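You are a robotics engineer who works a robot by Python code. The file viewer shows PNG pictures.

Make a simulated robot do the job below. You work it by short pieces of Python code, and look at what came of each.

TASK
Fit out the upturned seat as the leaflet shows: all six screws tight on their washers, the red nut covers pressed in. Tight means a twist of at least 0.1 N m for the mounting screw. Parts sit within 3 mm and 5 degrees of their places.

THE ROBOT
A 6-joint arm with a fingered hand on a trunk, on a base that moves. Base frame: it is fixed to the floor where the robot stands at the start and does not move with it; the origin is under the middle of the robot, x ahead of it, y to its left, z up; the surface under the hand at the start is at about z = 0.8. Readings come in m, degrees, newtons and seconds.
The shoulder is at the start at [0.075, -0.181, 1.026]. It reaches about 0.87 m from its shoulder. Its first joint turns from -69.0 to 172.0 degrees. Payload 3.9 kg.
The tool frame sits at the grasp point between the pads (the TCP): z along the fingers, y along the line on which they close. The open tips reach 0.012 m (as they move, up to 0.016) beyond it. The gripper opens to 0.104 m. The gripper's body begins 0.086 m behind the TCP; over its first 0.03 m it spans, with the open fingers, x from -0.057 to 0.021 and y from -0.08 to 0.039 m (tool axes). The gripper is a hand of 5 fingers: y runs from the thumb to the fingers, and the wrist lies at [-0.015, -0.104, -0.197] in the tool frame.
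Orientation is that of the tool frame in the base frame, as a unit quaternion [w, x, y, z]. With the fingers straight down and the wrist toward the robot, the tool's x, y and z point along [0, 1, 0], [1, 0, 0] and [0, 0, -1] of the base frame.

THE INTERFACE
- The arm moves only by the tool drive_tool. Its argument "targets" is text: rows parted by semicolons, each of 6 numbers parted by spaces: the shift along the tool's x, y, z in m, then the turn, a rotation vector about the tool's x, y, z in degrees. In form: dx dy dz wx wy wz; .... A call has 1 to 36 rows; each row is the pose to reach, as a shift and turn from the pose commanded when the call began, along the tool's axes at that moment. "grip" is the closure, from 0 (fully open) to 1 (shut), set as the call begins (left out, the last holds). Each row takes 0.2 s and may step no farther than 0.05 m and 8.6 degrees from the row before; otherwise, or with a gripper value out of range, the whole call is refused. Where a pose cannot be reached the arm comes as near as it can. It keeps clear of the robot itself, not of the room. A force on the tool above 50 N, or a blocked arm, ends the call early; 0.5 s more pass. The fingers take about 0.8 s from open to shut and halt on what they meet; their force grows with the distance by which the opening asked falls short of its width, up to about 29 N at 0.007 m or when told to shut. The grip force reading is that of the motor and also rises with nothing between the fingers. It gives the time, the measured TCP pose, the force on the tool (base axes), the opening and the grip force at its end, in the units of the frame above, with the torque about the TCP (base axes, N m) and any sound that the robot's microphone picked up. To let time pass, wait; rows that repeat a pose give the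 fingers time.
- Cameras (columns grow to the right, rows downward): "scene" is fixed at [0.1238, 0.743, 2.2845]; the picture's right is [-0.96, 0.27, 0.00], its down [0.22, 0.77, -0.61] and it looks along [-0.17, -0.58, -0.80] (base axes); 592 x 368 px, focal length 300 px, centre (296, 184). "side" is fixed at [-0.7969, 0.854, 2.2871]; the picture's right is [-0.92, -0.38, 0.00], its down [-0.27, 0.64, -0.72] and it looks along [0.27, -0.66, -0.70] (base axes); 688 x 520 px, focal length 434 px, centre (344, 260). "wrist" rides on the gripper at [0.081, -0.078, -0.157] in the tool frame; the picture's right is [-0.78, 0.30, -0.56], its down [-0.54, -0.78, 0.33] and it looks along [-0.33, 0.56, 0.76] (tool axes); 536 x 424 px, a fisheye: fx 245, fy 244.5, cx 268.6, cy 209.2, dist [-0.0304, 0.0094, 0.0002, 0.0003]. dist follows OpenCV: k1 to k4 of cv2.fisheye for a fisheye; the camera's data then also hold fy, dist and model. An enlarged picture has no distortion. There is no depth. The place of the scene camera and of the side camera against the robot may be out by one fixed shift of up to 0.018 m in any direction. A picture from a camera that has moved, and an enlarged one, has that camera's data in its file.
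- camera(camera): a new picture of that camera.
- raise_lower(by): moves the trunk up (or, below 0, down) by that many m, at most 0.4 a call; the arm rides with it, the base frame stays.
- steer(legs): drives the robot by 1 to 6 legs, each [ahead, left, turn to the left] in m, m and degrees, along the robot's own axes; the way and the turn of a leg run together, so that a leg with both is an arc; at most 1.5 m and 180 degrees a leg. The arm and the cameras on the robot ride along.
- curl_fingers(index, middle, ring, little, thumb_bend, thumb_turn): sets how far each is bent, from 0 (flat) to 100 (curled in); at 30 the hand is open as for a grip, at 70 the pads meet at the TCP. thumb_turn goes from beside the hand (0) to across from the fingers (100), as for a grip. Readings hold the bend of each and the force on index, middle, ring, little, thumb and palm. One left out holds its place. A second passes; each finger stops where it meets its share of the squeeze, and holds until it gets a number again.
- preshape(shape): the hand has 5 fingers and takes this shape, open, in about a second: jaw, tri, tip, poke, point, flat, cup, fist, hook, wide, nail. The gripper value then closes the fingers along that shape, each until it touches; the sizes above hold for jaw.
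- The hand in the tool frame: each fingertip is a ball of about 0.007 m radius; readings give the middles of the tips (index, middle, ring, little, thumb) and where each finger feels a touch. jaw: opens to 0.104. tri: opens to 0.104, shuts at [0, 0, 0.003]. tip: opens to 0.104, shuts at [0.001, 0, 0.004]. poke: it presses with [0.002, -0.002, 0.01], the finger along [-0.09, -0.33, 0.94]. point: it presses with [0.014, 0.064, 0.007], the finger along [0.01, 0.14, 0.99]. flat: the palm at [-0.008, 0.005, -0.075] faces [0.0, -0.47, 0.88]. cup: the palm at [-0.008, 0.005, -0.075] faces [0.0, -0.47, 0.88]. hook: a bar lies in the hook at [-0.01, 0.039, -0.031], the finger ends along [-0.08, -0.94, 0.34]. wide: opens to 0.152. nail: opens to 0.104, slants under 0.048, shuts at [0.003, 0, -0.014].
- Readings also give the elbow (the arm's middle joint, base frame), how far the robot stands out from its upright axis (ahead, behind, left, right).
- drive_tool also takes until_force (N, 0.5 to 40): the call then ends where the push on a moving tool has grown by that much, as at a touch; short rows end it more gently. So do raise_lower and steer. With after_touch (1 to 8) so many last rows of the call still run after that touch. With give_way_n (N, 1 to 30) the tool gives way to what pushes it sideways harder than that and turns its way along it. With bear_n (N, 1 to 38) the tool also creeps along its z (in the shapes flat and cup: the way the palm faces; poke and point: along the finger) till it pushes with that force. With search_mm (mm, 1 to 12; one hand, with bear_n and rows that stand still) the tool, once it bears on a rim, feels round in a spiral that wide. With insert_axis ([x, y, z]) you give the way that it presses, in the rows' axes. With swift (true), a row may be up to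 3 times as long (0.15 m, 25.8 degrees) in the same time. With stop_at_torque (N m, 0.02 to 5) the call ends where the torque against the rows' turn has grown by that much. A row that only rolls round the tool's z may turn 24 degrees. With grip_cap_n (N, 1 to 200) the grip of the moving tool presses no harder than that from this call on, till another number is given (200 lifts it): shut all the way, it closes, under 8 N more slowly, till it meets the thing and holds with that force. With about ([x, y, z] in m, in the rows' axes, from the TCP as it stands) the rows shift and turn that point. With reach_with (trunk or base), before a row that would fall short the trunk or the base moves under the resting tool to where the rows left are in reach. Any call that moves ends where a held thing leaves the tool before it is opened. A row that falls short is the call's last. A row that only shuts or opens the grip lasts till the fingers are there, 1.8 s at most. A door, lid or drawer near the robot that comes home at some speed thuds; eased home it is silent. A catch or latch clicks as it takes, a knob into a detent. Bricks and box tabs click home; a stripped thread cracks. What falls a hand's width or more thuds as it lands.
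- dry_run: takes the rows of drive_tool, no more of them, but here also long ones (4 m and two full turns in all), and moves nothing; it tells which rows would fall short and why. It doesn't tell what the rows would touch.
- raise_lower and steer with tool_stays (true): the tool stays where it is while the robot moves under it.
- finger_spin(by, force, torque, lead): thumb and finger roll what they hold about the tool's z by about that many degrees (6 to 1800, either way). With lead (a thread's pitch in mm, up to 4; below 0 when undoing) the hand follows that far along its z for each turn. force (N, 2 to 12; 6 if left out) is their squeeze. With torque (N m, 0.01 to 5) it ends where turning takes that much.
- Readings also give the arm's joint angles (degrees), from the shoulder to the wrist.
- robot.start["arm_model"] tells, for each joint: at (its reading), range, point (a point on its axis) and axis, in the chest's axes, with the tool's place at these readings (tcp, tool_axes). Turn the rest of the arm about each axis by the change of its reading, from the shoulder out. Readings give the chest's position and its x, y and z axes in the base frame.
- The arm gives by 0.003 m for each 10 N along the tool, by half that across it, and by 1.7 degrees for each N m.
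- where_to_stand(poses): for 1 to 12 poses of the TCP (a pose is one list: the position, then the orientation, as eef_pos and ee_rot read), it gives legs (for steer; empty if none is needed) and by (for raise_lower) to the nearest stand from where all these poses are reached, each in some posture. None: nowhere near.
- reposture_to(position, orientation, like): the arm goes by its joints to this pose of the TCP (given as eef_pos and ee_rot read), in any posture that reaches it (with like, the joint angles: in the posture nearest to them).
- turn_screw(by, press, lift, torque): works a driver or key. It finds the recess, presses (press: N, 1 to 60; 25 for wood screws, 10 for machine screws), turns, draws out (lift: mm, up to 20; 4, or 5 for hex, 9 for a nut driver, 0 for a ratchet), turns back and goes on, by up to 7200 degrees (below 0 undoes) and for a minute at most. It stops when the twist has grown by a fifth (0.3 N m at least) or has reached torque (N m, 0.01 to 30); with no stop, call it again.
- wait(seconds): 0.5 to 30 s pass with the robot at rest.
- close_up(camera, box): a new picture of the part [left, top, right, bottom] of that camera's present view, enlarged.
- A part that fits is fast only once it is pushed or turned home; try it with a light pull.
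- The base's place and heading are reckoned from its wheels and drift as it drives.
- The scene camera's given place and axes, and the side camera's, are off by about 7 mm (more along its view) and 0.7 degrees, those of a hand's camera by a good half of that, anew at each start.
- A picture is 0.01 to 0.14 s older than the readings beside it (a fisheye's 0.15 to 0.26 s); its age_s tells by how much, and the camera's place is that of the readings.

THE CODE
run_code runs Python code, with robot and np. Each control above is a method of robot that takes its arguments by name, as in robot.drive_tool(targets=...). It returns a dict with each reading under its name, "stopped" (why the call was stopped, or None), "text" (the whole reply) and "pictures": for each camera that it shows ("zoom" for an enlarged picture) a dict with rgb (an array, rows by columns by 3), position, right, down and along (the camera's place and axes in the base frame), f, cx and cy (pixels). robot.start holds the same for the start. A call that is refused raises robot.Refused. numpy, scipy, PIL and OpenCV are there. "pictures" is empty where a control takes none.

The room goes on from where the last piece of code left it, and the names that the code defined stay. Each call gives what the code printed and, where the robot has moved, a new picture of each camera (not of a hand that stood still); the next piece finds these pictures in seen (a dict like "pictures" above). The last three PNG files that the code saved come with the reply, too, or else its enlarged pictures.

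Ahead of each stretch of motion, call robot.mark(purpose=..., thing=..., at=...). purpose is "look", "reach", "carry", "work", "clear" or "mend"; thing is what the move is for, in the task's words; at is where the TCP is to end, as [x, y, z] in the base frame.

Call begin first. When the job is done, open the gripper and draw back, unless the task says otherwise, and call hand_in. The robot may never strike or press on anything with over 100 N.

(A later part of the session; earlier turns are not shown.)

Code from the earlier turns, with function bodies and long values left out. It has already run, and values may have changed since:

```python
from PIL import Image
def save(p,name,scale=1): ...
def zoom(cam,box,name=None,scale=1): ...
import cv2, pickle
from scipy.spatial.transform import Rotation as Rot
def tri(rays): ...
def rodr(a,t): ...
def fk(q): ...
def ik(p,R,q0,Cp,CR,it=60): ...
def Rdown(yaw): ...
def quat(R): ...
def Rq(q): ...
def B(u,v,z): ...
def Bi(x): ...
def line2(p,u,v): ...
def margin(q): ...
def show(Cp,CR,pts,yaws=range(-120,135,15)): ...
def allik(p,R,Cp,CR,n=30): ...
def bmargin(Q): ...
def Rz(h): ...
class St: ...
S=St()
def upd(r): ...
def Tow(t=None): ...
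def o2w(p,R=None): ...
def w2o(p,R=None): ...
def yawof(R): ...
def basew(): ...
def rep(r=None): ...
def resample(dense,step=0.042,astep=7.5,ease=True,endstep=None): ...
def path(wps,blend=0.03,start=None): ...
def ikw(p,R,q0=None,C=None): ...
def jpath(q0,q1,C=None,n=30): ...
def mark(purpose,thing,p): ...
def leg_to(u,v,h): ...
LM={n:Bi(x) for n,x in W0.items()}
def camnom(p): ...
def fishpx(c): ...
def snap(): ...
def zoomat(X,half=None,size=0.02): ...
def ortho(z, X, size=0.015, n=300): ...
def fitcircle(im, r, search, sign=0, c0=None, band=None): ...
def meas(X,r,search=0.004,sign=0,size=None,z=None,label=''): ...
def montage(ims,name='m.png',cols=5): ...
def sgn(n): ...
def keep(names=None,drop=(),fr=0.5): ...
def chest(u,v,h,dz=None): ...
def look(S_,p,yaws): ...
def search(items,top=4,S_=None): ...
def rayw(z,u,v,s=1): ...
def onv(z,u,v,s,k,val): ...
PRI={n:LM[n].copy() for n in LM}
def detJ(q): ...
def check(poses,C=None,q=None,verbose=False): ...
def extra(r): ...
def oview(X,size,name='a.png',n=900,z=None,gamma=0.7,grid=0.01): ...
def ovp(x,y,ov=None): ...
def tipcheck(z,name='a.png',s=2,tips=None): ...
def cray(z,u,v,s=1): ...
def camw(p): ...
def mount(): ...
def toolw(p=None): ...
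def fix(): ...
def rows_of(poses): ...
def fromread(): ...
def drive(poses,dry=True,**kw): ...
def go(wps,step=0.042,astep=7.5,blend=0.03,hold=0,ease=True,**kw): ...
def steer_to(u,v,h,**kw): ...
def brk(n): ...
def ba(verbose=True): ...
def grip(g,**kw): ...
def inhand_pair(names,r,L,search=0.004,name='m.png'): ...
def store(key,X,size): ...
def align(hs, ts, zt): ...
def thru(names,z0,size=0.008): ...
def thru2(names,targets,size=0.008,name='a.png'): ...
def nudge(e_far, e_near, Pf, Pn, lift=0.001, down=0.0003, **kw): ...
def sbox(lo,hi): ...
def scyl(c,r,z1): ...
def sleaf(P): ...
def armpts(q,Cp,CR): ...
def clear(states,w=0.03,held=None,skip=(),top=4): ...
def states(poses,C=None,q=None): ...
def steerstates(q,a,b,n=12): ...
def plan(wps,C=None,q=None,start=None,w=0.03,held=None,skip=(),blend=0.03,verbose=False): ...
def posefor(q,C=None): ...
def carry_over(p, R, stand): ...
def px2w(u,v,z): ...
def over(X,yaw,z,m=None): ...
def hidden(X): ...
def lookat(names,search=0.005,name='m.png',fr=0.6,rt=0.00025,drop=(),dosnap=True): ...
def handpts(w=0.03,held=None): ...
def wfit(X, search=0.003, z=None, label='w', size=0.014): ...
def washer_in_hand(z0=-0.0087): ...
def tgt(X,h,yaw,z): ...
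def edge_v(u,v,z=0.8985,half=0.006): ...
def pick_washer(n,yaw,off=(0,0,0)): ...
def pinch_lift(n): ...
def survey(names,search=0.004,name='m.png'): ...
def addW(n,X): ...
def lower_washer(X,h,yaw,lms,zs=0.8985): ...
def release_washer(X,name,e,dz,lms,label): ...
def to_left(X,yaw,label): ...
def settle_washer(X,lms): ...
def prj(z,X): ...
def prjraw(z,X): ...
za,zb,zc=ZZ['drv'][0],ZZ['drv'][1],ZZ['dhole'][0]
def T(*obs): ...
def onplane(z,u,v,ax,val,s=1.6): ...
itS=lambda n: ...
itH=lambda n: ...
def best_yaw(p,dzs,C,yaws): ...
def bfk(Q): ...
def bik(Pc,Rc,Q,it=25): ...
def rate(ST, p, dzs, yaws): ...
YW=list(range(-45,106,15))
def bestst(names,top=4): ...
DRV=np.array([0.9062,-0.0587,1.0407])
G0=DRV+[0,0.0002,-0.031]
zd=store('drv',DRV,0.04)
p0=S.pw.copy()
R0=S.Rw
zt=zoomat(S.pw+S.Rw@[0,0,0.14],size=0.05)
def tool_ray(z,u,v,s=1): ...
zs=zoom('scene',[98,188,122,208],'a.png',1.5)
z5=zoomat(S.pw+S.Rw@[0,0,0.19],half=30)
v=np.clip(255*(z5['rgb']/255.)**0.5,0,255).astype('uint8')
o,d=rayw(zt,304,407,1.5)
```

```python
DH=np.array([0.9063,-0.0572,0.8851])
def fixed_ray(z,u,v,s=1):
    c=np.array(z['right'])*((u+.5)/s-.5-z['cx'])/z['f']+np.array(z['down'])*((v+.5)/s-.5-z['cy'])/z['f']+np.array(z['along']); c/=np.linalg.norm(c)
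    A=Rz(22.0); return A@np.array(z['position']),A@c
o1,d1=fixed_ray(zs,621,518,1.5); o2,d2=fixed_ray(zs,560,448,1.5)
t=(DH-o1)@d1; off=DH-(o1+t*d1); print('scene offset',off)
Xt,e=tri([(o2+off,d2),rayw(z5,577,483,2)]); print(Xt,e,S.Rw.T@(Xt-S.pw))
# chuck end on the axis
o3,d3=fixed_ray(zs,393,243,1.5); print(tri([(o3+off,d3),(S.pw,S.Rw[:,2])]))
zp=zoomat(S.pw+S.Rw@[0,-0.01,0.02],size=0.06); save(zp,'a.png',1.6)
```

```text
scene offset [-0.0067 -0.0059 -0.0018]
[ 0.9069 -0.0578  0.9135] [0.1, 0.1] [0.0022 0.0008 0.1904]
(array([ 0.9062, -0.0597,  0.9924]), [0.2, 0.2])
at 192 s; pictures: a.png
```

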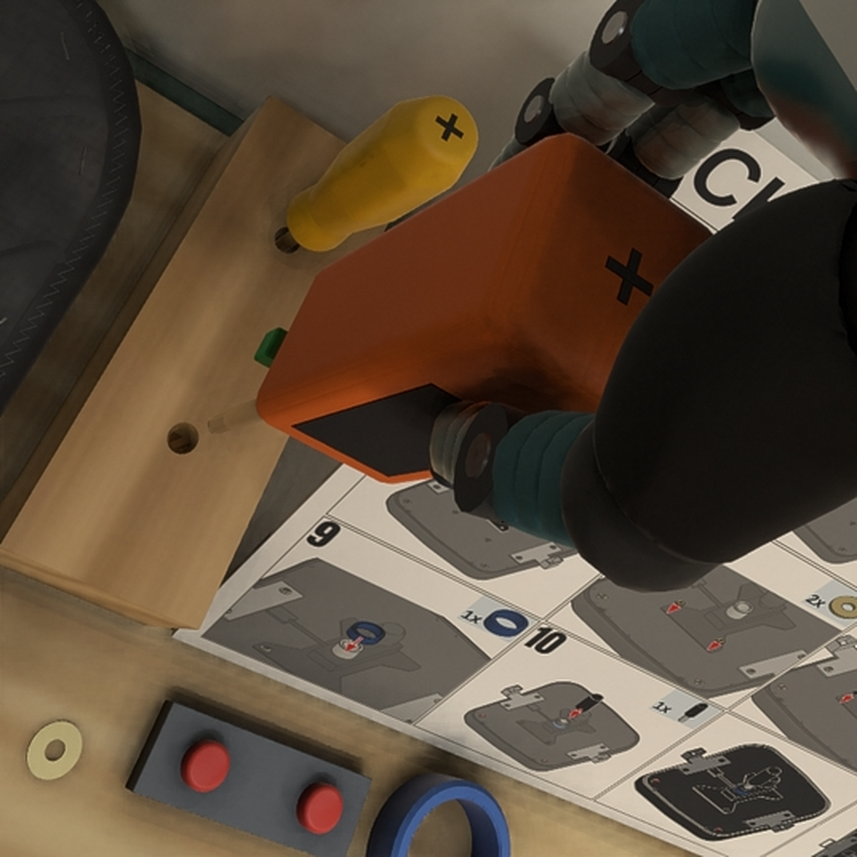

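```python
TIP=np.array([0.0022,0.0008,0.1904]); TOP=np.array([0.0003,-0.0003,-0.031]); L=0.19
S.zref=zp; S.zref5=z5
ST2=np.array([(u,v,h) for u in(0.0,0.04,0.08,0.12) for v in(0.12,0.17) for h in range(-25,86,5)],float)
RT2={}
for n in('s1','s2','s3','s4','s5','s6'): RT2[n]=rate(ST2,LM[n],(L,L+0.06),YW)
for n in('BR_near','BR_far','BL_near','BL_far'): RT2[n]=rate(ST2,LM[n],(L+0.004,L+0.05),YW)
for n in('MR_near','ML_near'): RT2[n]=rate(ST2,LM[n],(L+0.015,L+0.06),YW)
for n,v in RT2.items():
    print(n)
    for uv in((0.0,0.17),(0.04,0.17),(0.08,0.17),(0.12,0.17)):
        idx=np.where((ST2[:,0]==uv[0])&(ST2[:,1]==uv[1]))[0]; sc=v[idx].max(1); o=np.argsort(-sc)[:5]
        print('   ',uv,'  '.join('h%d:%.0f@%s'%(ST2[idx[k],2],sc[k],YW[v[idx[k]].argmax()]) for k in o))
```

```text
s1
    (0.0, 0.17) h-15:35@0  h-10:34@-30  h5:34@0  h-5:32@-15  h0:31@0
    (0.04, 0.17) h-20:31@0  h0:31@0  h-15:30@-30  h5:30@30  h-10:28@-15
    (0.08, 0.17) h0:28@30  h-5:27@0  h-20:27@-30  h-25:27@0  h5:26@45
    (0.12, 0.17) h-5:28@15  h0:26@45  h-10:24@0  h-25:24@-30  h5:22@60
s2
    (0.0, 0.17) h-10:39@-30  h-5:36@-15  h0:35@-15  h5:35@-15  h-15:34@-30
    (0.04, 0.17) h-20:35@0  h-15:35@-30  h0:33@0  h-10:32@-15  h-5:31@-15
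    (0.08, 0.17) h-25:32@0  h-20:31@-30  h-5:30@0  h0:29@-30  h-15:29@-15
    (0.12, 0.17) h-5:30@15  h-25:28@-30  h-10:27@0  h-20:25@-30  h-15:25@-15
s3
    (0.0, 0.17) h0:38@-30  h-5:38@-45  h5:35@-30  h10:30@-45  h-10:28@-45
    (0.04, 0.17) h-15:40@-30  h-10:37@-30  h-5:35@-15  h0:35@-15  h-20:31@-30
    (0.08, 0.17) h-20:36@-30  h-15:33@-30  h-5:33@-15  h-25:33@-15  h-10:32@-15
    (0.12, 0.17) h-25:33@-30  h-5:31@15  h-10:30@-15  h-20:30@-30  h-15:29@-15
s4
    (0.0, 0.17) h-20:31@0  h0:31@0  h-15:30@-30  h5:30@30  h-10:28@-15
    (0.04, 0.17) h0:28@30  h-5:27@0  h-20:27@-30  h-25:27@0  h5:26@45
    (0.08, 0.17) h-5:28@15  h0:26@45  h-10:24@0  h-25:24@-30  h5:22@60
    (0.12, 0.17) h-10:28@15  h-5:24@45  h0:22@60  h-15:21@0  h-25:20@-45
s5
    (0.0, 0.17) h-20:35@0  h-15:35@-30  h0:33@0  h-10:32@-15  h-5:31@-15
    (0.04, 0.17) h-25:32@0  h-20:31@-30  h-5:30@0  h0:29@-30  h-15:29@-15
    (0.08, 0.17) h-5:30@15  h-25:28@-30  h-10:27@0  h-20:25@-30  h-15:25@-15
    (0.12, 0.17) h-10:29@15  h-15:25@0  h-5:24@30  h-25:23@-30  h-20:22@-15
s6
    (0.0, 0.17) h-15:40@-30  h-10:37@-30  h-5:35@-15  h0:35@-15  h-20:31@-30
    (0.04, 0.17) h-20:36@-30  h-15:33@-30  h-5:33@-15  h-25:33@-15  h-10:32@-15
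    (0.08, 0.17) h-25:33@-30  h-5:31@15  h-10:30@-15  h-20:30@-30  h-15:29@-15
    (0.12, 0.17) h-10:30@0  h-15:28@-15  h-25:27@-30  h-5:27@30  h-20:26@-15
BR_near
    (0.0, 0.17) h35:27@45  h10:27@30  h5:26@45  h15:25@0  h30:23@30
    (0.04, 0.17) h30:23@45  h35:23@60  h0:22@60  h5:21@30  h10:21@0
    (0.08, 0.17) h30:25@60  h25:17@45  h35:17@75  h5:17@15  h0:16@30
    (0.12, 0.17) h25:21@45  h30:20@75  h35:14@105  h5:12@0  h20:12@45
BR_far
    (0.0, 0.17) h45:29@-15  h50:28@-30  h40:25@-15  h55:24@-45  h60:19@-45
    (0.04, 0.17) h30:38@0  h35:35@15  h40:33@15  h25:30@0  h45:30@0
    (0.08, 0.17) h20:35@0  h15:32@15  h25:31@15  h40:30@15  h30:29@15
    (0.12, 0.17) h10:30@45  h15:29@0  h35:27@30  h20:26@0  h40:26@60
BL_near
    (0.0, 0.17) h45:31@45  h40:30@60  h50:28@30  h65:28@60  h70:26@90
    (0.04, 0.17) h65:27@75  h40:26@60  h45:25@30  h35:25@75  h50:22@45
    (0.08, 0.17) h65:25@90  h40:22@45  h70:21@105  h35:21@75  h60:20@75
    (0.12, 0.17) h65:22@90  h60:18@75  h40:17@45  h35:16@60  h45:15@15
BL_far
    (0.0, 0.17) h80:18@0  h75:16@15  h85:15@0  h-25:-9@-45  h-5:-9@-45
    (0.04, 0.17) h70:33@0  h65:32@15  h75:30@0  h80:24@-15  h60:23@15
    (0.08, 0.17) h55:37@30  h60:34@45  h50:33@30  h65:32@45  h70:30@30
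    (0.12, 0.17) h45:35@60  h50:32@30  h55:29@45  h65:28@60  h40:28@45
MR_near
    (0.0, 0.17) h45:25@75  h10:23@75  h40:22@45  h15:21@30  h20:20@0
    (0.04, 0.17) h40:23@60  h45:22@90  h50:16@105  h35:16@60  h10:15@45
    (0.08, 0.17) h45:20@105  h40:20@90  h35:17@60  h15:12@15  h20:11@-15
    (0.12, 0.17) h35:20@75  h40:17@105  h30:8@60  h15:7@15  h20:7@-15
ML_near
    (0.0, 0.17) h55:26@60  h25:23@75  h30:23@45  h60:22@90  h35:21@15
    (0.04, 0.17) h55:22@90  h60:21@105  h30:18@30  h50:18@60  h20:17@75
    (0.08, 0.17) h55:19@90  h50:18@75  h25:13@45  h30:13@30  h35:12@0
    (0.12, 0.17) h50:19@75  h55:19@105  h35:9@0  h30:9@30  h45:9@75
at 192 s; pictures: none, as the robot has not moved
```

```python
HD=[((0,0,z),0.028) for z in(-0.01,0.03,0.06)]+[((0,0,0.09),0.032)]+[((0.002,0,z),0.004) for z in(0.12,0.14,0.16,0.175,0.188)]
HDS=HD+[((0.002,0,0.2),0.006),((0.002,0,0.206),0.004)]
def Rdrv(yaw):
    a=TIP-TOP; a=a/np.linalg.norm(a); v=np.cross(a,[0,0,1.]); return Rdown(yaw)@Rot.from_rotvec(v).as_matrix()
def tipat(X,yaw,dz=0): R=Rdrv(yaw); return np.array(X)+[0,0,dz]-R@TIP,R
stS=(0.06,0.17,3); ywS=25
pc,Rc_=carry_over(LM['s1']+[0.03,0.03,0.19+0.11],ywS-10,stS); print(pc,yawof(Rc_))
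wps=[(S.pw+[-0.04,0,0.035],5),(pc,Rc_)]; print(plan(wps,w=0.02,held=HD,skip=('driver',))); q1=S.planq.copy(); print(clear(steerstates(q1,basew(),stS),0.02,HD,skip=('driver',)))
print(plan([tipat(LM['s1'],ywS,0.05),tipat(LM['s1'],ywS,0.0)],C=chest(*stS),q=q1,start=(LM['s1']+[0.03,0.03,0.30],Rdown(ywS-10)),w=0.02,held=HD,skip=('driver',)))
print(Rdrv(0)@(TIP-TOP))
```

```text
[0.8154 0.0033 1.1347] 41.41714716590587
n 8 margin 25 err 0.0001 elbow_z 1.17 maxdq 10 det -27..-20 q [ 37.  49.   0.  89.  56. -90. -10.]
    tubeR 0.018(held@6), leaf 0.036(held@0), block 0.038(held@0), seat 0.049(held@7)
tubeR 0.015(held@1), seat 0.050(held@0), sock 0.058(held@6), knob 0.067(held@4)
n 5 margin 27 err 0.0001 elbow_z 1.16 maxdq 7 det -21..-19 q [ 24.  52.   0.  81.  67. -76. -29.]
    table 0.019(held@4), mbox 0.121(held@0), lift 0.122(held@3), liftbase 0.135(held@4)
[ 0.      0.     -0.2214]
at 192 s; pictures: none, as the robot has not moved
```

```python
pe=np.array([0.595,-0.33,1.152]); pc,Rc_=carry_over(pe,5,stS); print(pc,yawof(Rc_))
wps=[(S.pw+[-0.025,0,0.04],8),(pc,Rc_)]; print(plan(wps,w=0.02,held=HD,skip=('driver',))); q1=S.planq.copy(); print(clear(steerstates(q1,basew(),stS),0.02,HD,skip=('driver',)))
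print(plan([tipat(LM['s1'],ywS,0.03),tipat(LM['s1'],ywS,0.0)],C=chest(*stS),q=q1,start=(pe,Rdown(5)),w=0.02,held=HD,skip=('driver',)))
```

```text
[ 0.8221 -0.0412  1.152 ] 31.417147165905863
n 6 margin 26 err 0.0000 elbow_z 1.18 maxdq 8 det -27..-17 q [ 35.  55.   0.  89.  56. -88.  -3.]
    tubeR 0.033(held@5), leaf 0.034(held@0), block 0.042(held@0), ydrv 0.051(held@0)
tubeR 0.034(held@0), seat 0.078(held@0), sock 0.084(held@5), block 0.085(held@0)
n 5 margin 29 err 0.0002 elbow_z 1.16 maxdq 9 det -20..-17 q [ 24.  52.   0.  81.  67. -76. -29.]
    table 0.019(held@4), lift 0.118(held@1), mbox 0.122(held@4), liftbase 0.135(held@4)
at 192 s; pictures: none, as the robot has not moved
```

```python
mark('reach','first screw',tipat(LM['s1'],ywS,0.006)[0])
go(wps); steer_to(*stS)
go([tipat(LM['s1'],ywS,0.025)],hold=2)
SC=['s1','s2','s3','s4','s5','s6']
lookat(SC+['m2f','m2n','CR','WRn'],search=0.009)
def tipview(X=None,name='a.png',half=26,Ltip=None,sc=1.8):
    Pt=S.pw+S.Rw@(TIP if Ltip is None else TIP+(TIP-TOP)/np.linalg.norm(TIP-TOP)*Ltip); z=zoomat(Pt,half=half); v=cv2.resize(np.clip(255*(z['rgb']/255.)**0.6,0,255).astype('uint8'),None,fx=sc,fy=sc,interpolation=cv2.INTER_CUBIC)
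    for P_,c in((S.pw+S.Rw@TIP,(255,0,0)),(Pt,(255,0,255)),(X,(0,255,0))):
        if P_ is not None: a=(prj(z,P_)+.5)*sc-.5; cv2.drawMarker(v,(int(round(a[0])),int(round(a[1]))),c,cv2.MARKER_CROSS,14); print(c,a.round(1))
    Image.fromarray(v).save(name); S.zt=z; S.zsc=sc; return z
tipview(LM['s1'])
```

```text
t 193.1 stopped: None | tcp [ 0.8219 -0.0402  1.1529] yaw 31.5 z [-0.005  0.004 -1.   ] F [0.6, -0.7, -3.3] T [0.01, 0.01, 0.0] w 0.0312 gf 28.8 ff [13.6, 14.2, 0.0, 0.0, 28.0, 0.0] q [ 36.  55.   0.  90.  56. -89.  -2.] 
   > touch: [[0.0093, 0.0205, 0.004], [-0.0086, 0.0188, 0.0039], -, -, [-0.0006, -0.0212, 0.0028]]
t 195.4 stopped: None | tcp [ 0.5974 -0.323   1.1534] yaw 5.4 z [-0.001 -0.002 -1.   ] F [0.5, -0.4, -2.2] T [0.02, 0.0, 0.02] w 0.0314 gf 29.1 ff [13.8, 14.2, 0.1, 0.1, 28.0, 0.0] q [ 36.  55.   0.  90.  56. -89.  -2.] 
   > touch: [[0.009, 0.02, 0.0043], [-0.0085, 0.02, 0.0044], -, -, [-0.0009, -0.0219, 0.0026]]
base [0.0639 0.1705 3.2171]
t 196.8 stopped: None | tcp [ 0.5783 -0.3164  1.051 ] yaw 24.9 z [-0.005 -0.007 -1.   ] F [0.9, 0.8, -2.4] T [0.0, -0.01, -0.01] w 0.0314 gf 29.3 ff [14.4, 13.9, 0.0, 0.0, 28.2, 0.0] q [ 23.  57.   0.  86.  70. -77. -25.] 
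   > mean force: [0.31, 0.39, -3.34]
   > touch: [[0.008, 0.0203, 0.0038], [-0.0097, 0.0199, 0.004], -, -, [-0.0013, -0.0219, 0.0029]]
s1 [-1.4  3.9] r4.33 f1.00 | s2 [-1.2  4. ] r4.34 f1.00 | s3 [-1.1  4. ] r4.37 f1.00 | s4 [-1.3  3.9] r4.33 f1.00 | s5 [-1.1  3.9] r4.35 f1.00 | s6 [-1.   3.9] r4.36 f1.00 | m2f [-2.   4.3] r3.63 f0.89 | m2n [-1.7  3.9] r3.68 f0.93 | CR [-3.   3.5] r3.45 f0.44 | WRn [-2.7  4.1] r8.91 f0.89 | 
used ['s1', 's2', 's3', 's4', 's5', 's6', 'm2f', 'm2n', 'WRn'] | cmd [ 0.5792 -0.3176  1.0501]
dc [0.05 6.78 1.67 5.67 5.33 0.38] sd [0.49 0.46 1.16 1.52 1.25 1.84] rms mm 0.08 tips [1.3 0.2 1.3] T [ 1.  -3.1  0.  -0.  -0.   6.5]
 view 74 dv [ 0.05 -0.04  0.27 -0.11 -0.74 -0.08] rms 0.04 9
tool [ 0.5807 -0.3203  1.0504] yaw 24.77 z [-0.0016 -0.0033 -1.    ] vs reading mm [ 1.5 -0.1 -0.6]
(255, 0, 0) [526.8 454.4]
(255, 0, 255) [526.8 454.4]
(0, 255, 0) [426.2 484.4]
at 197 s; pictures: scene, wrist, side, m.png, a.png
```

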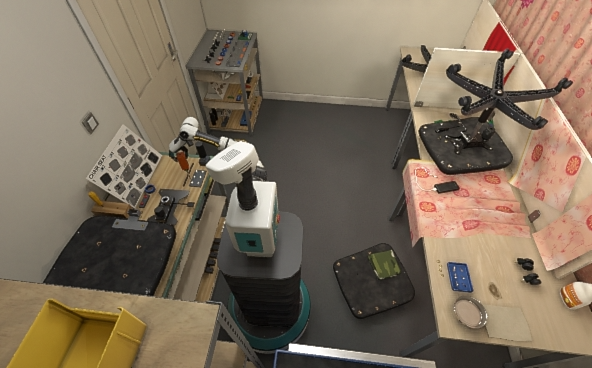

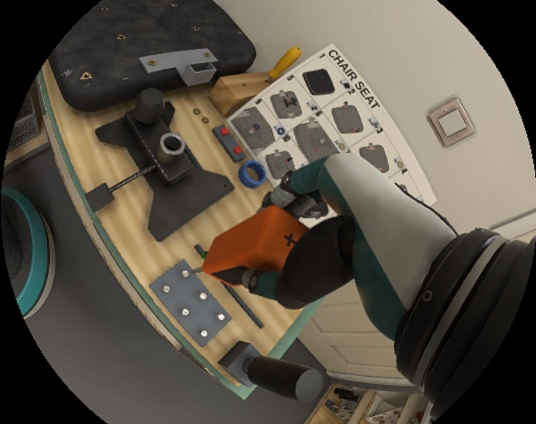

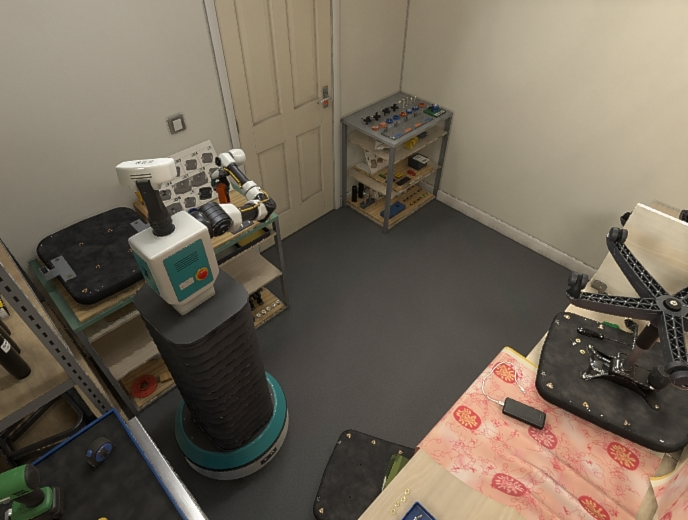

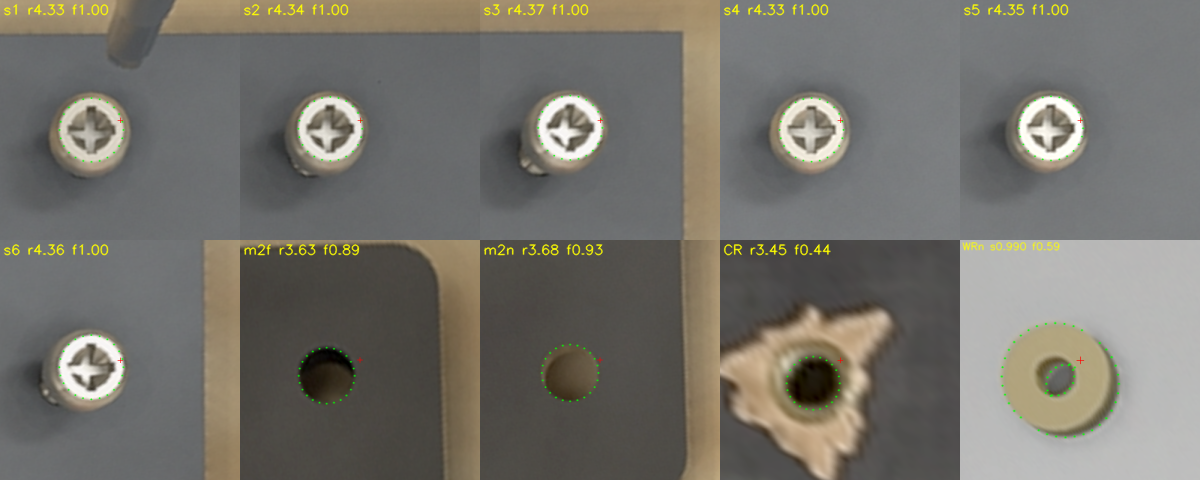

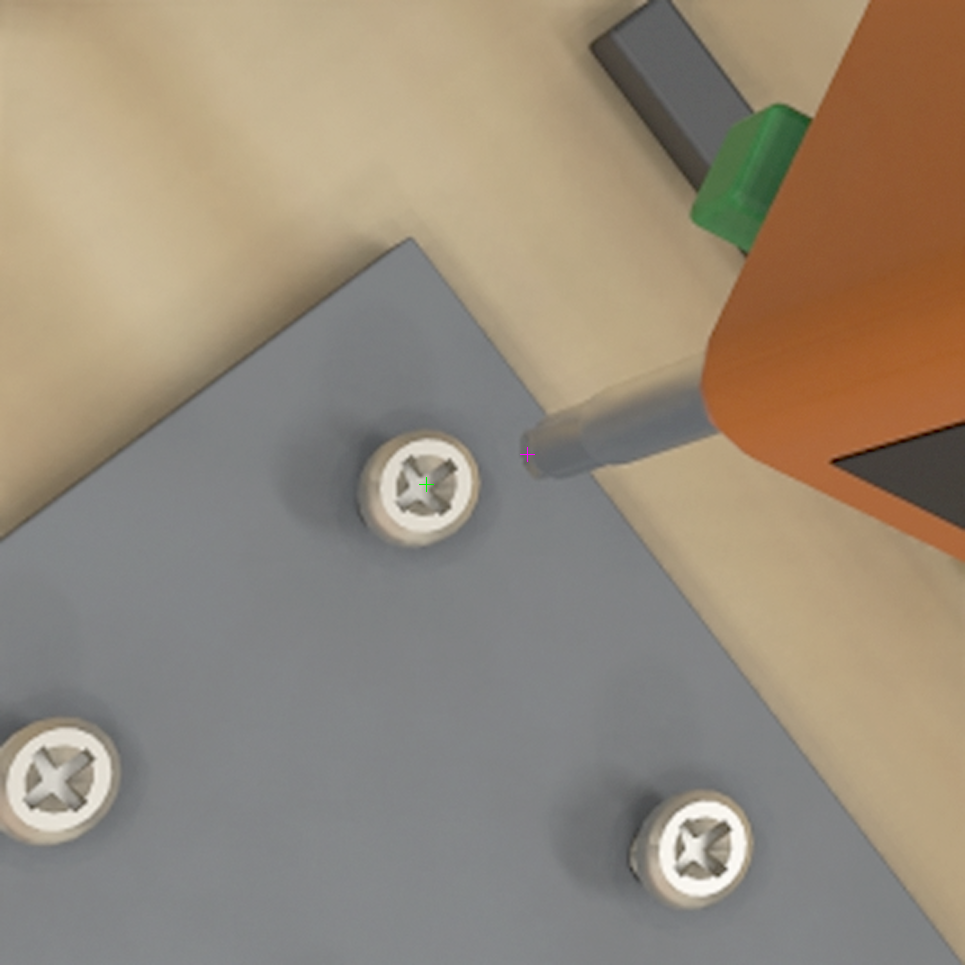

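```python
go([tipat(LM['s1'],ywS,0.006)],step=0.015,hold=2)
lookat(['s2','s3','s4','s5','s6','m2f','m2n'])
print('tip-screw mm',(S.pw+S.Rw@TIP-LM['s1'])*1000); tipview(LM['s1'])
```

```text
t 197.9 stopped: None | tcp [ 0.5782 -0.3182  1.0325] yaw 24.5 z [-0.003 -0.014 -1.   ] F [-0.3, -0.3, -3.2] T [-0.03, -0.01, -0.02] w 0.0314 gf 29.1 ff [14.7, 13.3, 0.0, 0.1, 28.1, 0.1] q [ 21.  56.   0.  86.  69. -75. -25.] 
   > mean force: [0.11, -0.14, -3.2]
   > touch: [[0.0077, 0.0194, 0.0044], [-0.0092, 0.0207, 0.0042], -, -, [-0.0008, -0.022, 0.0028]]
s2 [-0.2 -0.5] r4.35 f1.00 | s3 [-0.3 -0.4] r4.38 f1.00 | s4 [-0.1 -0.5] r4.34 f1.00 | s5 [-0.2 -0.4] r4.34 f1.00 | s6 [-0.2 -0.2] r4.36 f1.00 | m2f [-0.5 -0.7] r3.62 f1.00 | m2n [-0.2 -0.6] r3.68 f0.94 | 
used ['s2', 's3', 's4', 's5', 's6', 'm2f', 'm2n'] | cmd [ 0.5792 -0.3176  1.0311]
dc [0.05 6.79 1.66 5.69 5.34 0.37] sd [0.49 0.45 1.16 1.5  1.23 1.84] rms mm 0.08 tips [1.3 0.2 1.3] T [ 0.8 -2.9  0.  -0.  -0.   6.8]
 view 75 dv [-0.07  0.27  0.52 -0.26 -0.51  0.28] rms 0.04 7
tool [ 0.5793 -0.3171  1.0312] yaw 24.74 z [-0.0023 -0.0113 -0.9999] vs reading mm [ 1.1  0.8 -1.4]
tip-screw mm [-0.1528  0.2957  6.0624]
(255, 0, 0) [526.8 454.4]
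(255, 0, 255) [526.8 454.4]
(0, 255, 0) [509.7 463.4]
at 198 s; pictures: scene, wrist, side, m.png, a.png
```

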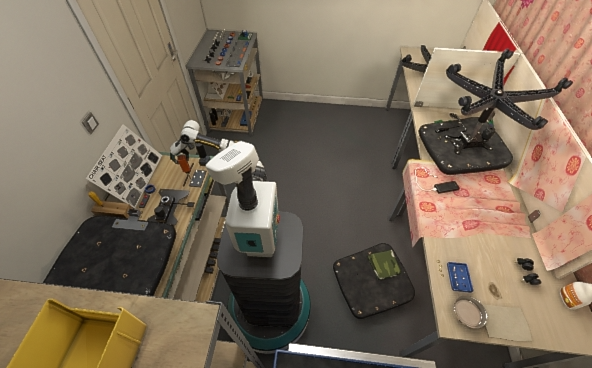

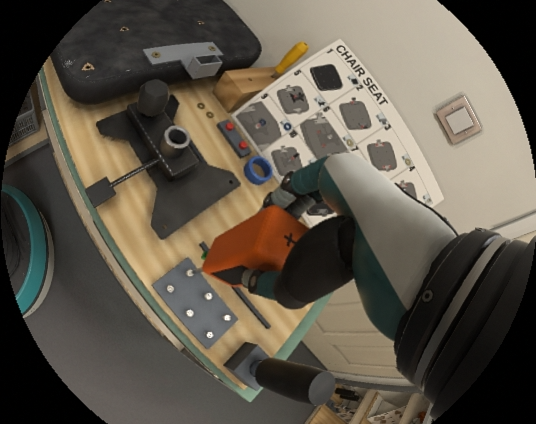

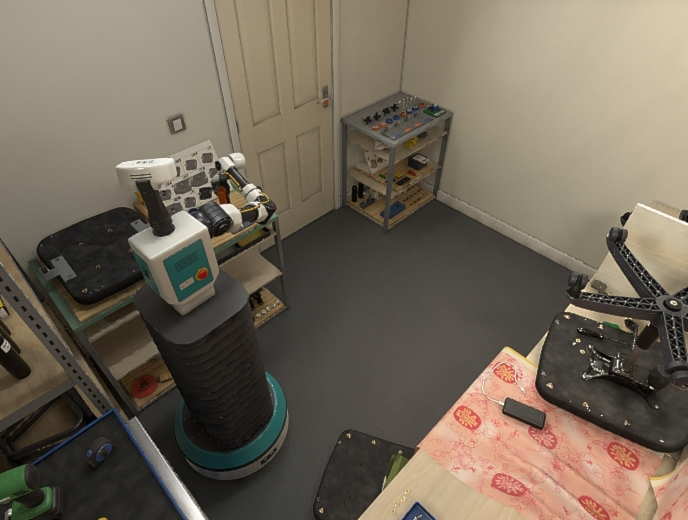

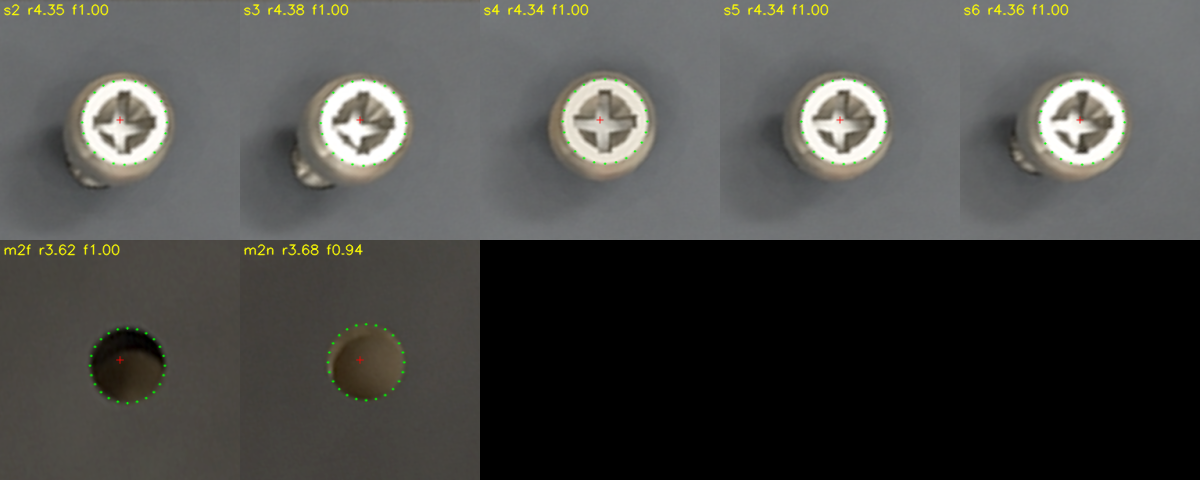

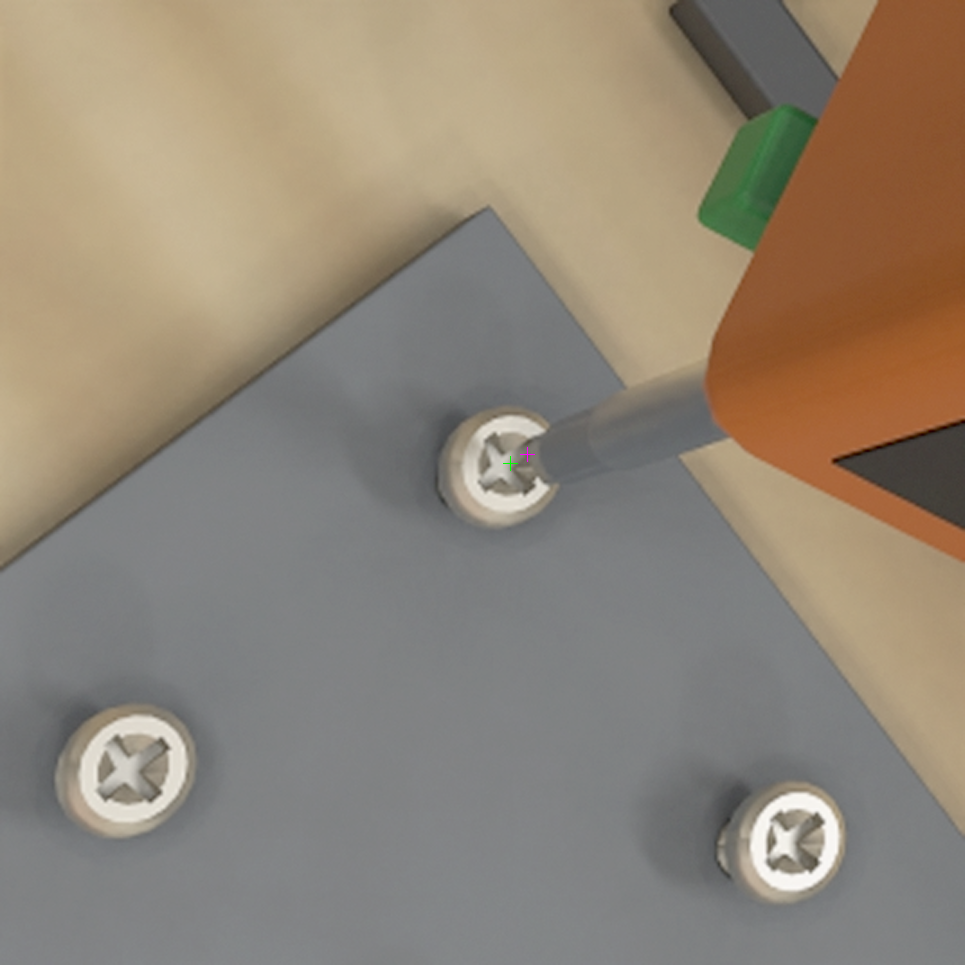

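```python
mark('work','first screw',S.pw+[0,0,0.01])
r=upd(robot.turn_screw(by=360,press=6,lift=20)); print(r['text']); rep(); fromread()
lookat(['s2','s3','s4','s5','s6','m2f','m2n'])
print('tip-screw mm',(S.pw+S.Rw@TIP-LM['s1'])*1000); tipview(LM['s1'],Ltip=0.0175)
zoom('side',[208,196,238,226],'b.png')
```

```text
clock: 280.0
eef_pos: [0.4122, -0.5109, 1.0221]
ee_rot: [0.002, 0.694, 0.72, -0.011]
force: [0.2, 0.8, -2.4]
wrist_torque: [-0.01, 0.01, 0.0]
grip_width: 0.0315
grip_force: 28.8
shape: tri
bend: [57.0, 57.0, 100.0, 100.0, 57.0, 100.0]
finger forces: [14.9, 13.3, 0.1, 0.1, 28.3, 0.0]
fingertips: [[0.0077, 0.024, 0.0035], [-0.0089, 0.0242, 0.0039], [-0.0245, -0.0037, -0.0649], [-0.0369, -0.0058, -0.0699], [-0.001, -0.0275, 0.0035]]
touch: [[0.008, 0.0203, 0.0042], [-0.0084, 0.0199, 0.0043], -, -, [-0.0009, -0.0214, 0.0031]]
joint angles: [20.1, 55.5, 0.0, 85.9, 68.6, -74.2, -25.5]
elbow: [0.0713, -0.3266, 1.1655]
trunk travel left (down, up): [-0.433, 0.024]
robot x, y, heading: [0.126, 0.1337, -19.4]
stands out: [0.551, 0.303, 0.284, 0.606]
chest position: [0.0952, 0.138, 1.3305]
chest axes: [[0.9424, -0.3345, -0.003], [0.3345, 0.9424, 0.0045], [0.0014, -0.0052, 1.0]]
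turned: 0.0
stopped: the bit has found no recess
t 280.0 stopped: the bit has found no recess | tcp [ 0.5767 -0.3179  1.0221] yaw 24.5 z [-0.004 -0.022 -1.   ] F [0.2, 0.8, -2.4] T [-0.01, 0.01, 0.0] w 0.0315 gf 28.8 ff [14.9, 13.3, 0.1, 0.1, 28.3, 0.0] q [ 20.  56.   0.  86.  69. -74. -26.] 
s2 [-1.3 -1.5] r4.36 f1.00 | s3 [-1.4 -1.6] r4.40 f1.00 | s4 [-1.3 -1.4] r4.35 f1.00 | s5 [-1.4 -1.5] r4.36 f1.00 | s6 [-1.4 -1.4] r4.39 f1.00 | m2f [-1.2 -1.4] r3.64 f1.00 | m2n [-1.2 -1.3] r3.69 f0.94 | 
used ['s2', 's3', 's4', 's5', 's6', 'm2f', 'm2n'] | cmd [ 0.5767 -0.3179  1.0221]
dc [0.04 6.8  1.65 5.74 5.39 0.35] sd [0.49 0.45 1.16 1.5  1.22 1.84] rms mm 0.08 tips [1.3 0.2 1.3] T [ 1.1 -2.6  0.  -0.  -0.   7.1]
 view 76 dv [ 0.64  0.8  -0.48  0.06 -0.97  0.6 ] rms 0.04 7
tool [ 0.5782 -0.3175  1.0221] yaw 24.72 z [-0.0025 -0.0193 -0.9998] vs reading mm [ 1.  -0.1 -0. ]
tip-screw mm [-1.2648 -1.648  -3.0218]
(255, 0, 0) [580.3 434.1]
(255, 0, 255) [523.1 455.9]
(0, 255, 0) [591.2 407.1]
at 280 s; pictures: scene, wrist, side, m.png, a.png, b.png
```

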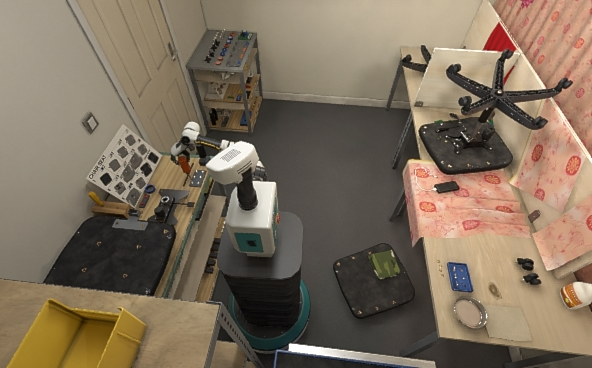

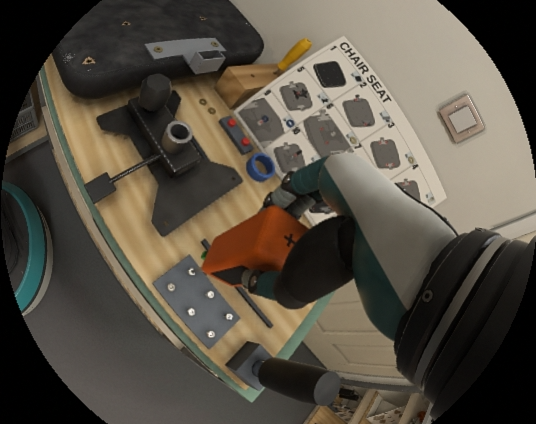

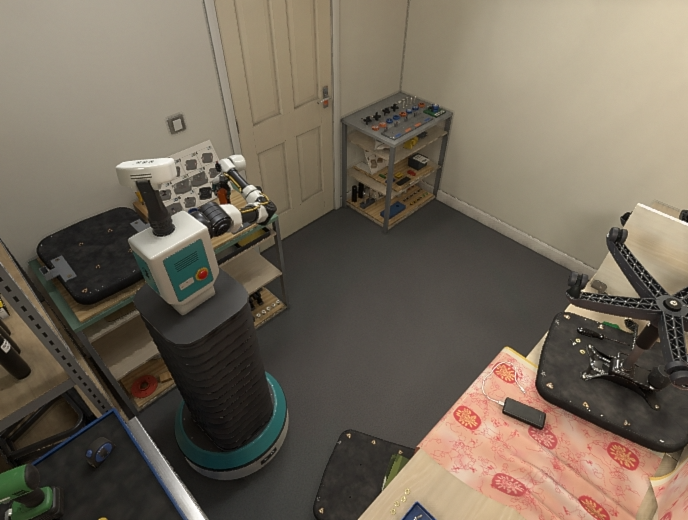

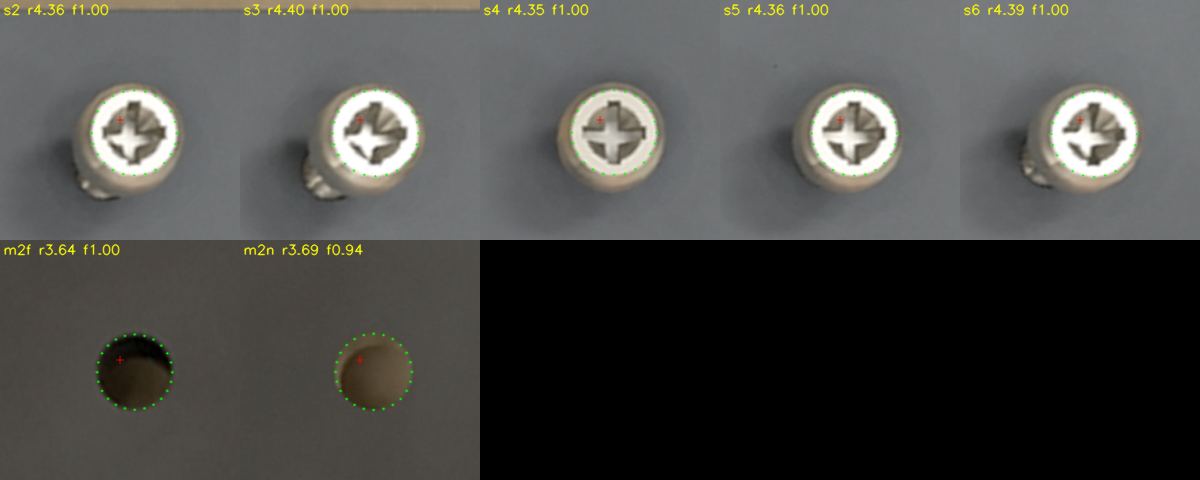

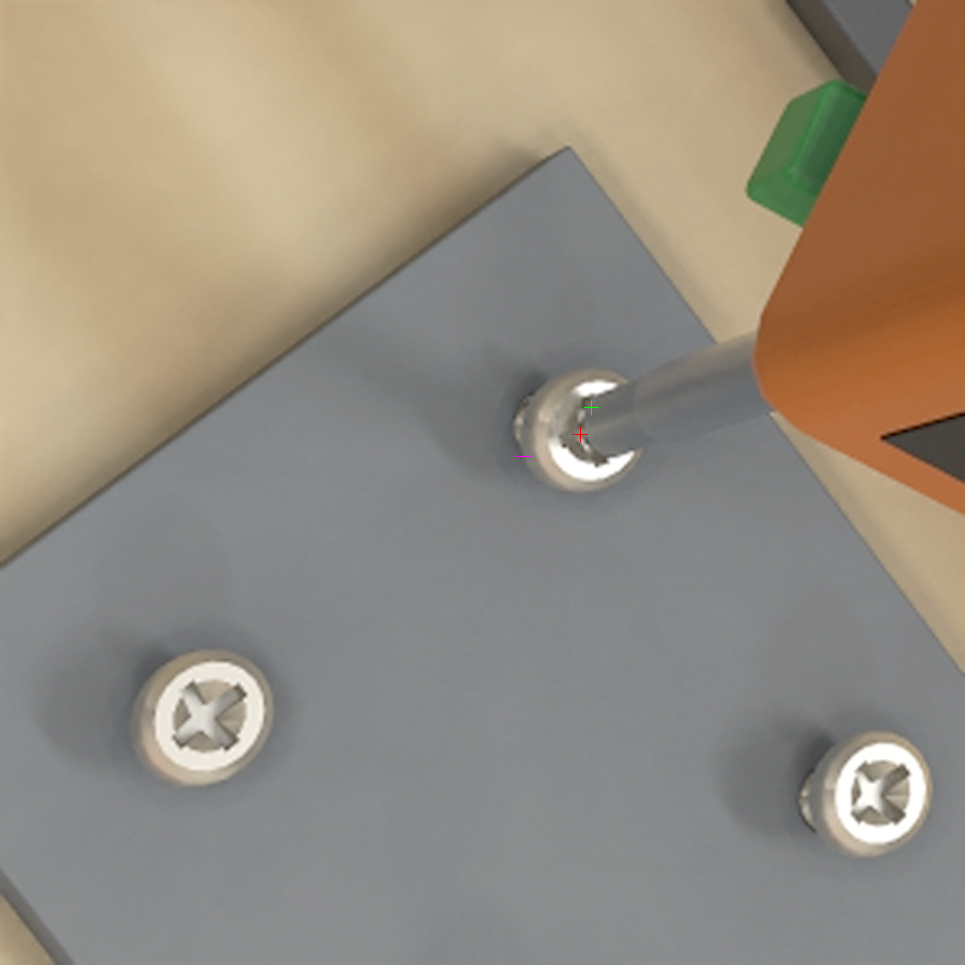

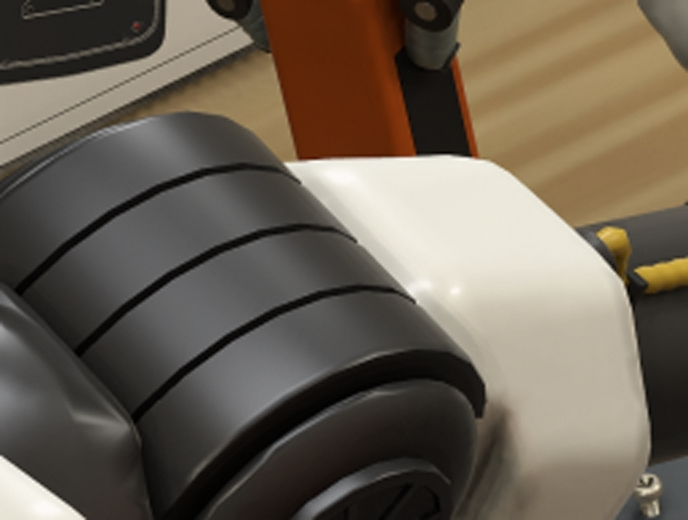

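```python
mark('carry','first screw',S.pw+[0,0,0.035])
pT,RT_=tipat(LM['s1']+[0.0002,0.0004,0],ywS,-0.003)
drive([(pT+[0,0,z],RT_) for z in(0,0.0005,0.003,0.008,0.016,0.026,0.034,0.034,0.034)])
lookat(['s2','s3','s4','s5','s6','m2f','m2n'])
print('tip-screw mm',(S.pw+S.Rw@TIP-LM['s1'])*1000); tipview(LM['s1'],Ltip=0.0175)
zoom('scene',[176,160,210,190],'b.png',1.5)
```

```text
t 282.0 stopped: None | tcp [ 0.5801 -0.318   1.0586] yaw 24.7 z [-0.004 -0.011 -1.   ] F [0.2, 0.2, -2.8] T [0.0, -0.01, -0.01] w 0.0315 gf 28.9 ff [14.9, 13.4, 0.0, 0.1, 28.4, 0.1] q [ 24.  57.   0.  87.  70. -78. -24.] 
   > mean force: [-0.17, -0.15, -3.33]
   > touch: [[0.0076, 0.0202, 0.004], [-0.0093, 0.0198, 0.0037], -, -, [-0.0013, -0.0216, 0.0029]]
s2 [ 0.6 -1.7] r4.39 f1.00 | s3 [ 0.5 -1.9] r4.39 f1.00 | s4 [ 0.4 -1.4] r4.37 f1.00 | s5 [ 0.4 -1.7] r4.37 f1.00 | s6 [ 0.3 -1.8] r4.41 f1.00 | m2f [ 1.  -1.2] r3.65 f0.81 | m2n [ 0.6 -1.2] r3.71 f0.92 | 
used ['s2', 's3', 's4', 's5', 's6', 'm2f', 'm2n'] | cmd [ 0.5794 -0.3172  1.0561]
dc [0.02 6.8  1.65 5.77 5.43 0.38] sd [0.49 0.45 1.16 1.49 1.21 1.84] rms mm 0.08 tips [1.3 0.2 1.3] T [ 1.1 -2.4 -0.   0.  -0.   7.2]
 view 77 dv [-0.11  0.48 -1.23  1.51  0.07  0.3 ] rms 0.05 7
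tool [ 0.5806 -0.3173  1.0568] yaw 24.75 z [-0.0065 -0.0078 -0.9999] vs reading mm [ 0.5  0.5 -1.8]
tip-screw mm [ 0.3404  0.7212 31.6864]
(255, 0, 0) [580.3 434.3]
(255, 0, 255) [523.1 456.1]
(0, 255, 0) [483.2 480. ]
at 282 s; pictures: scene, wrist, side, m.png, a.png, b.png
```

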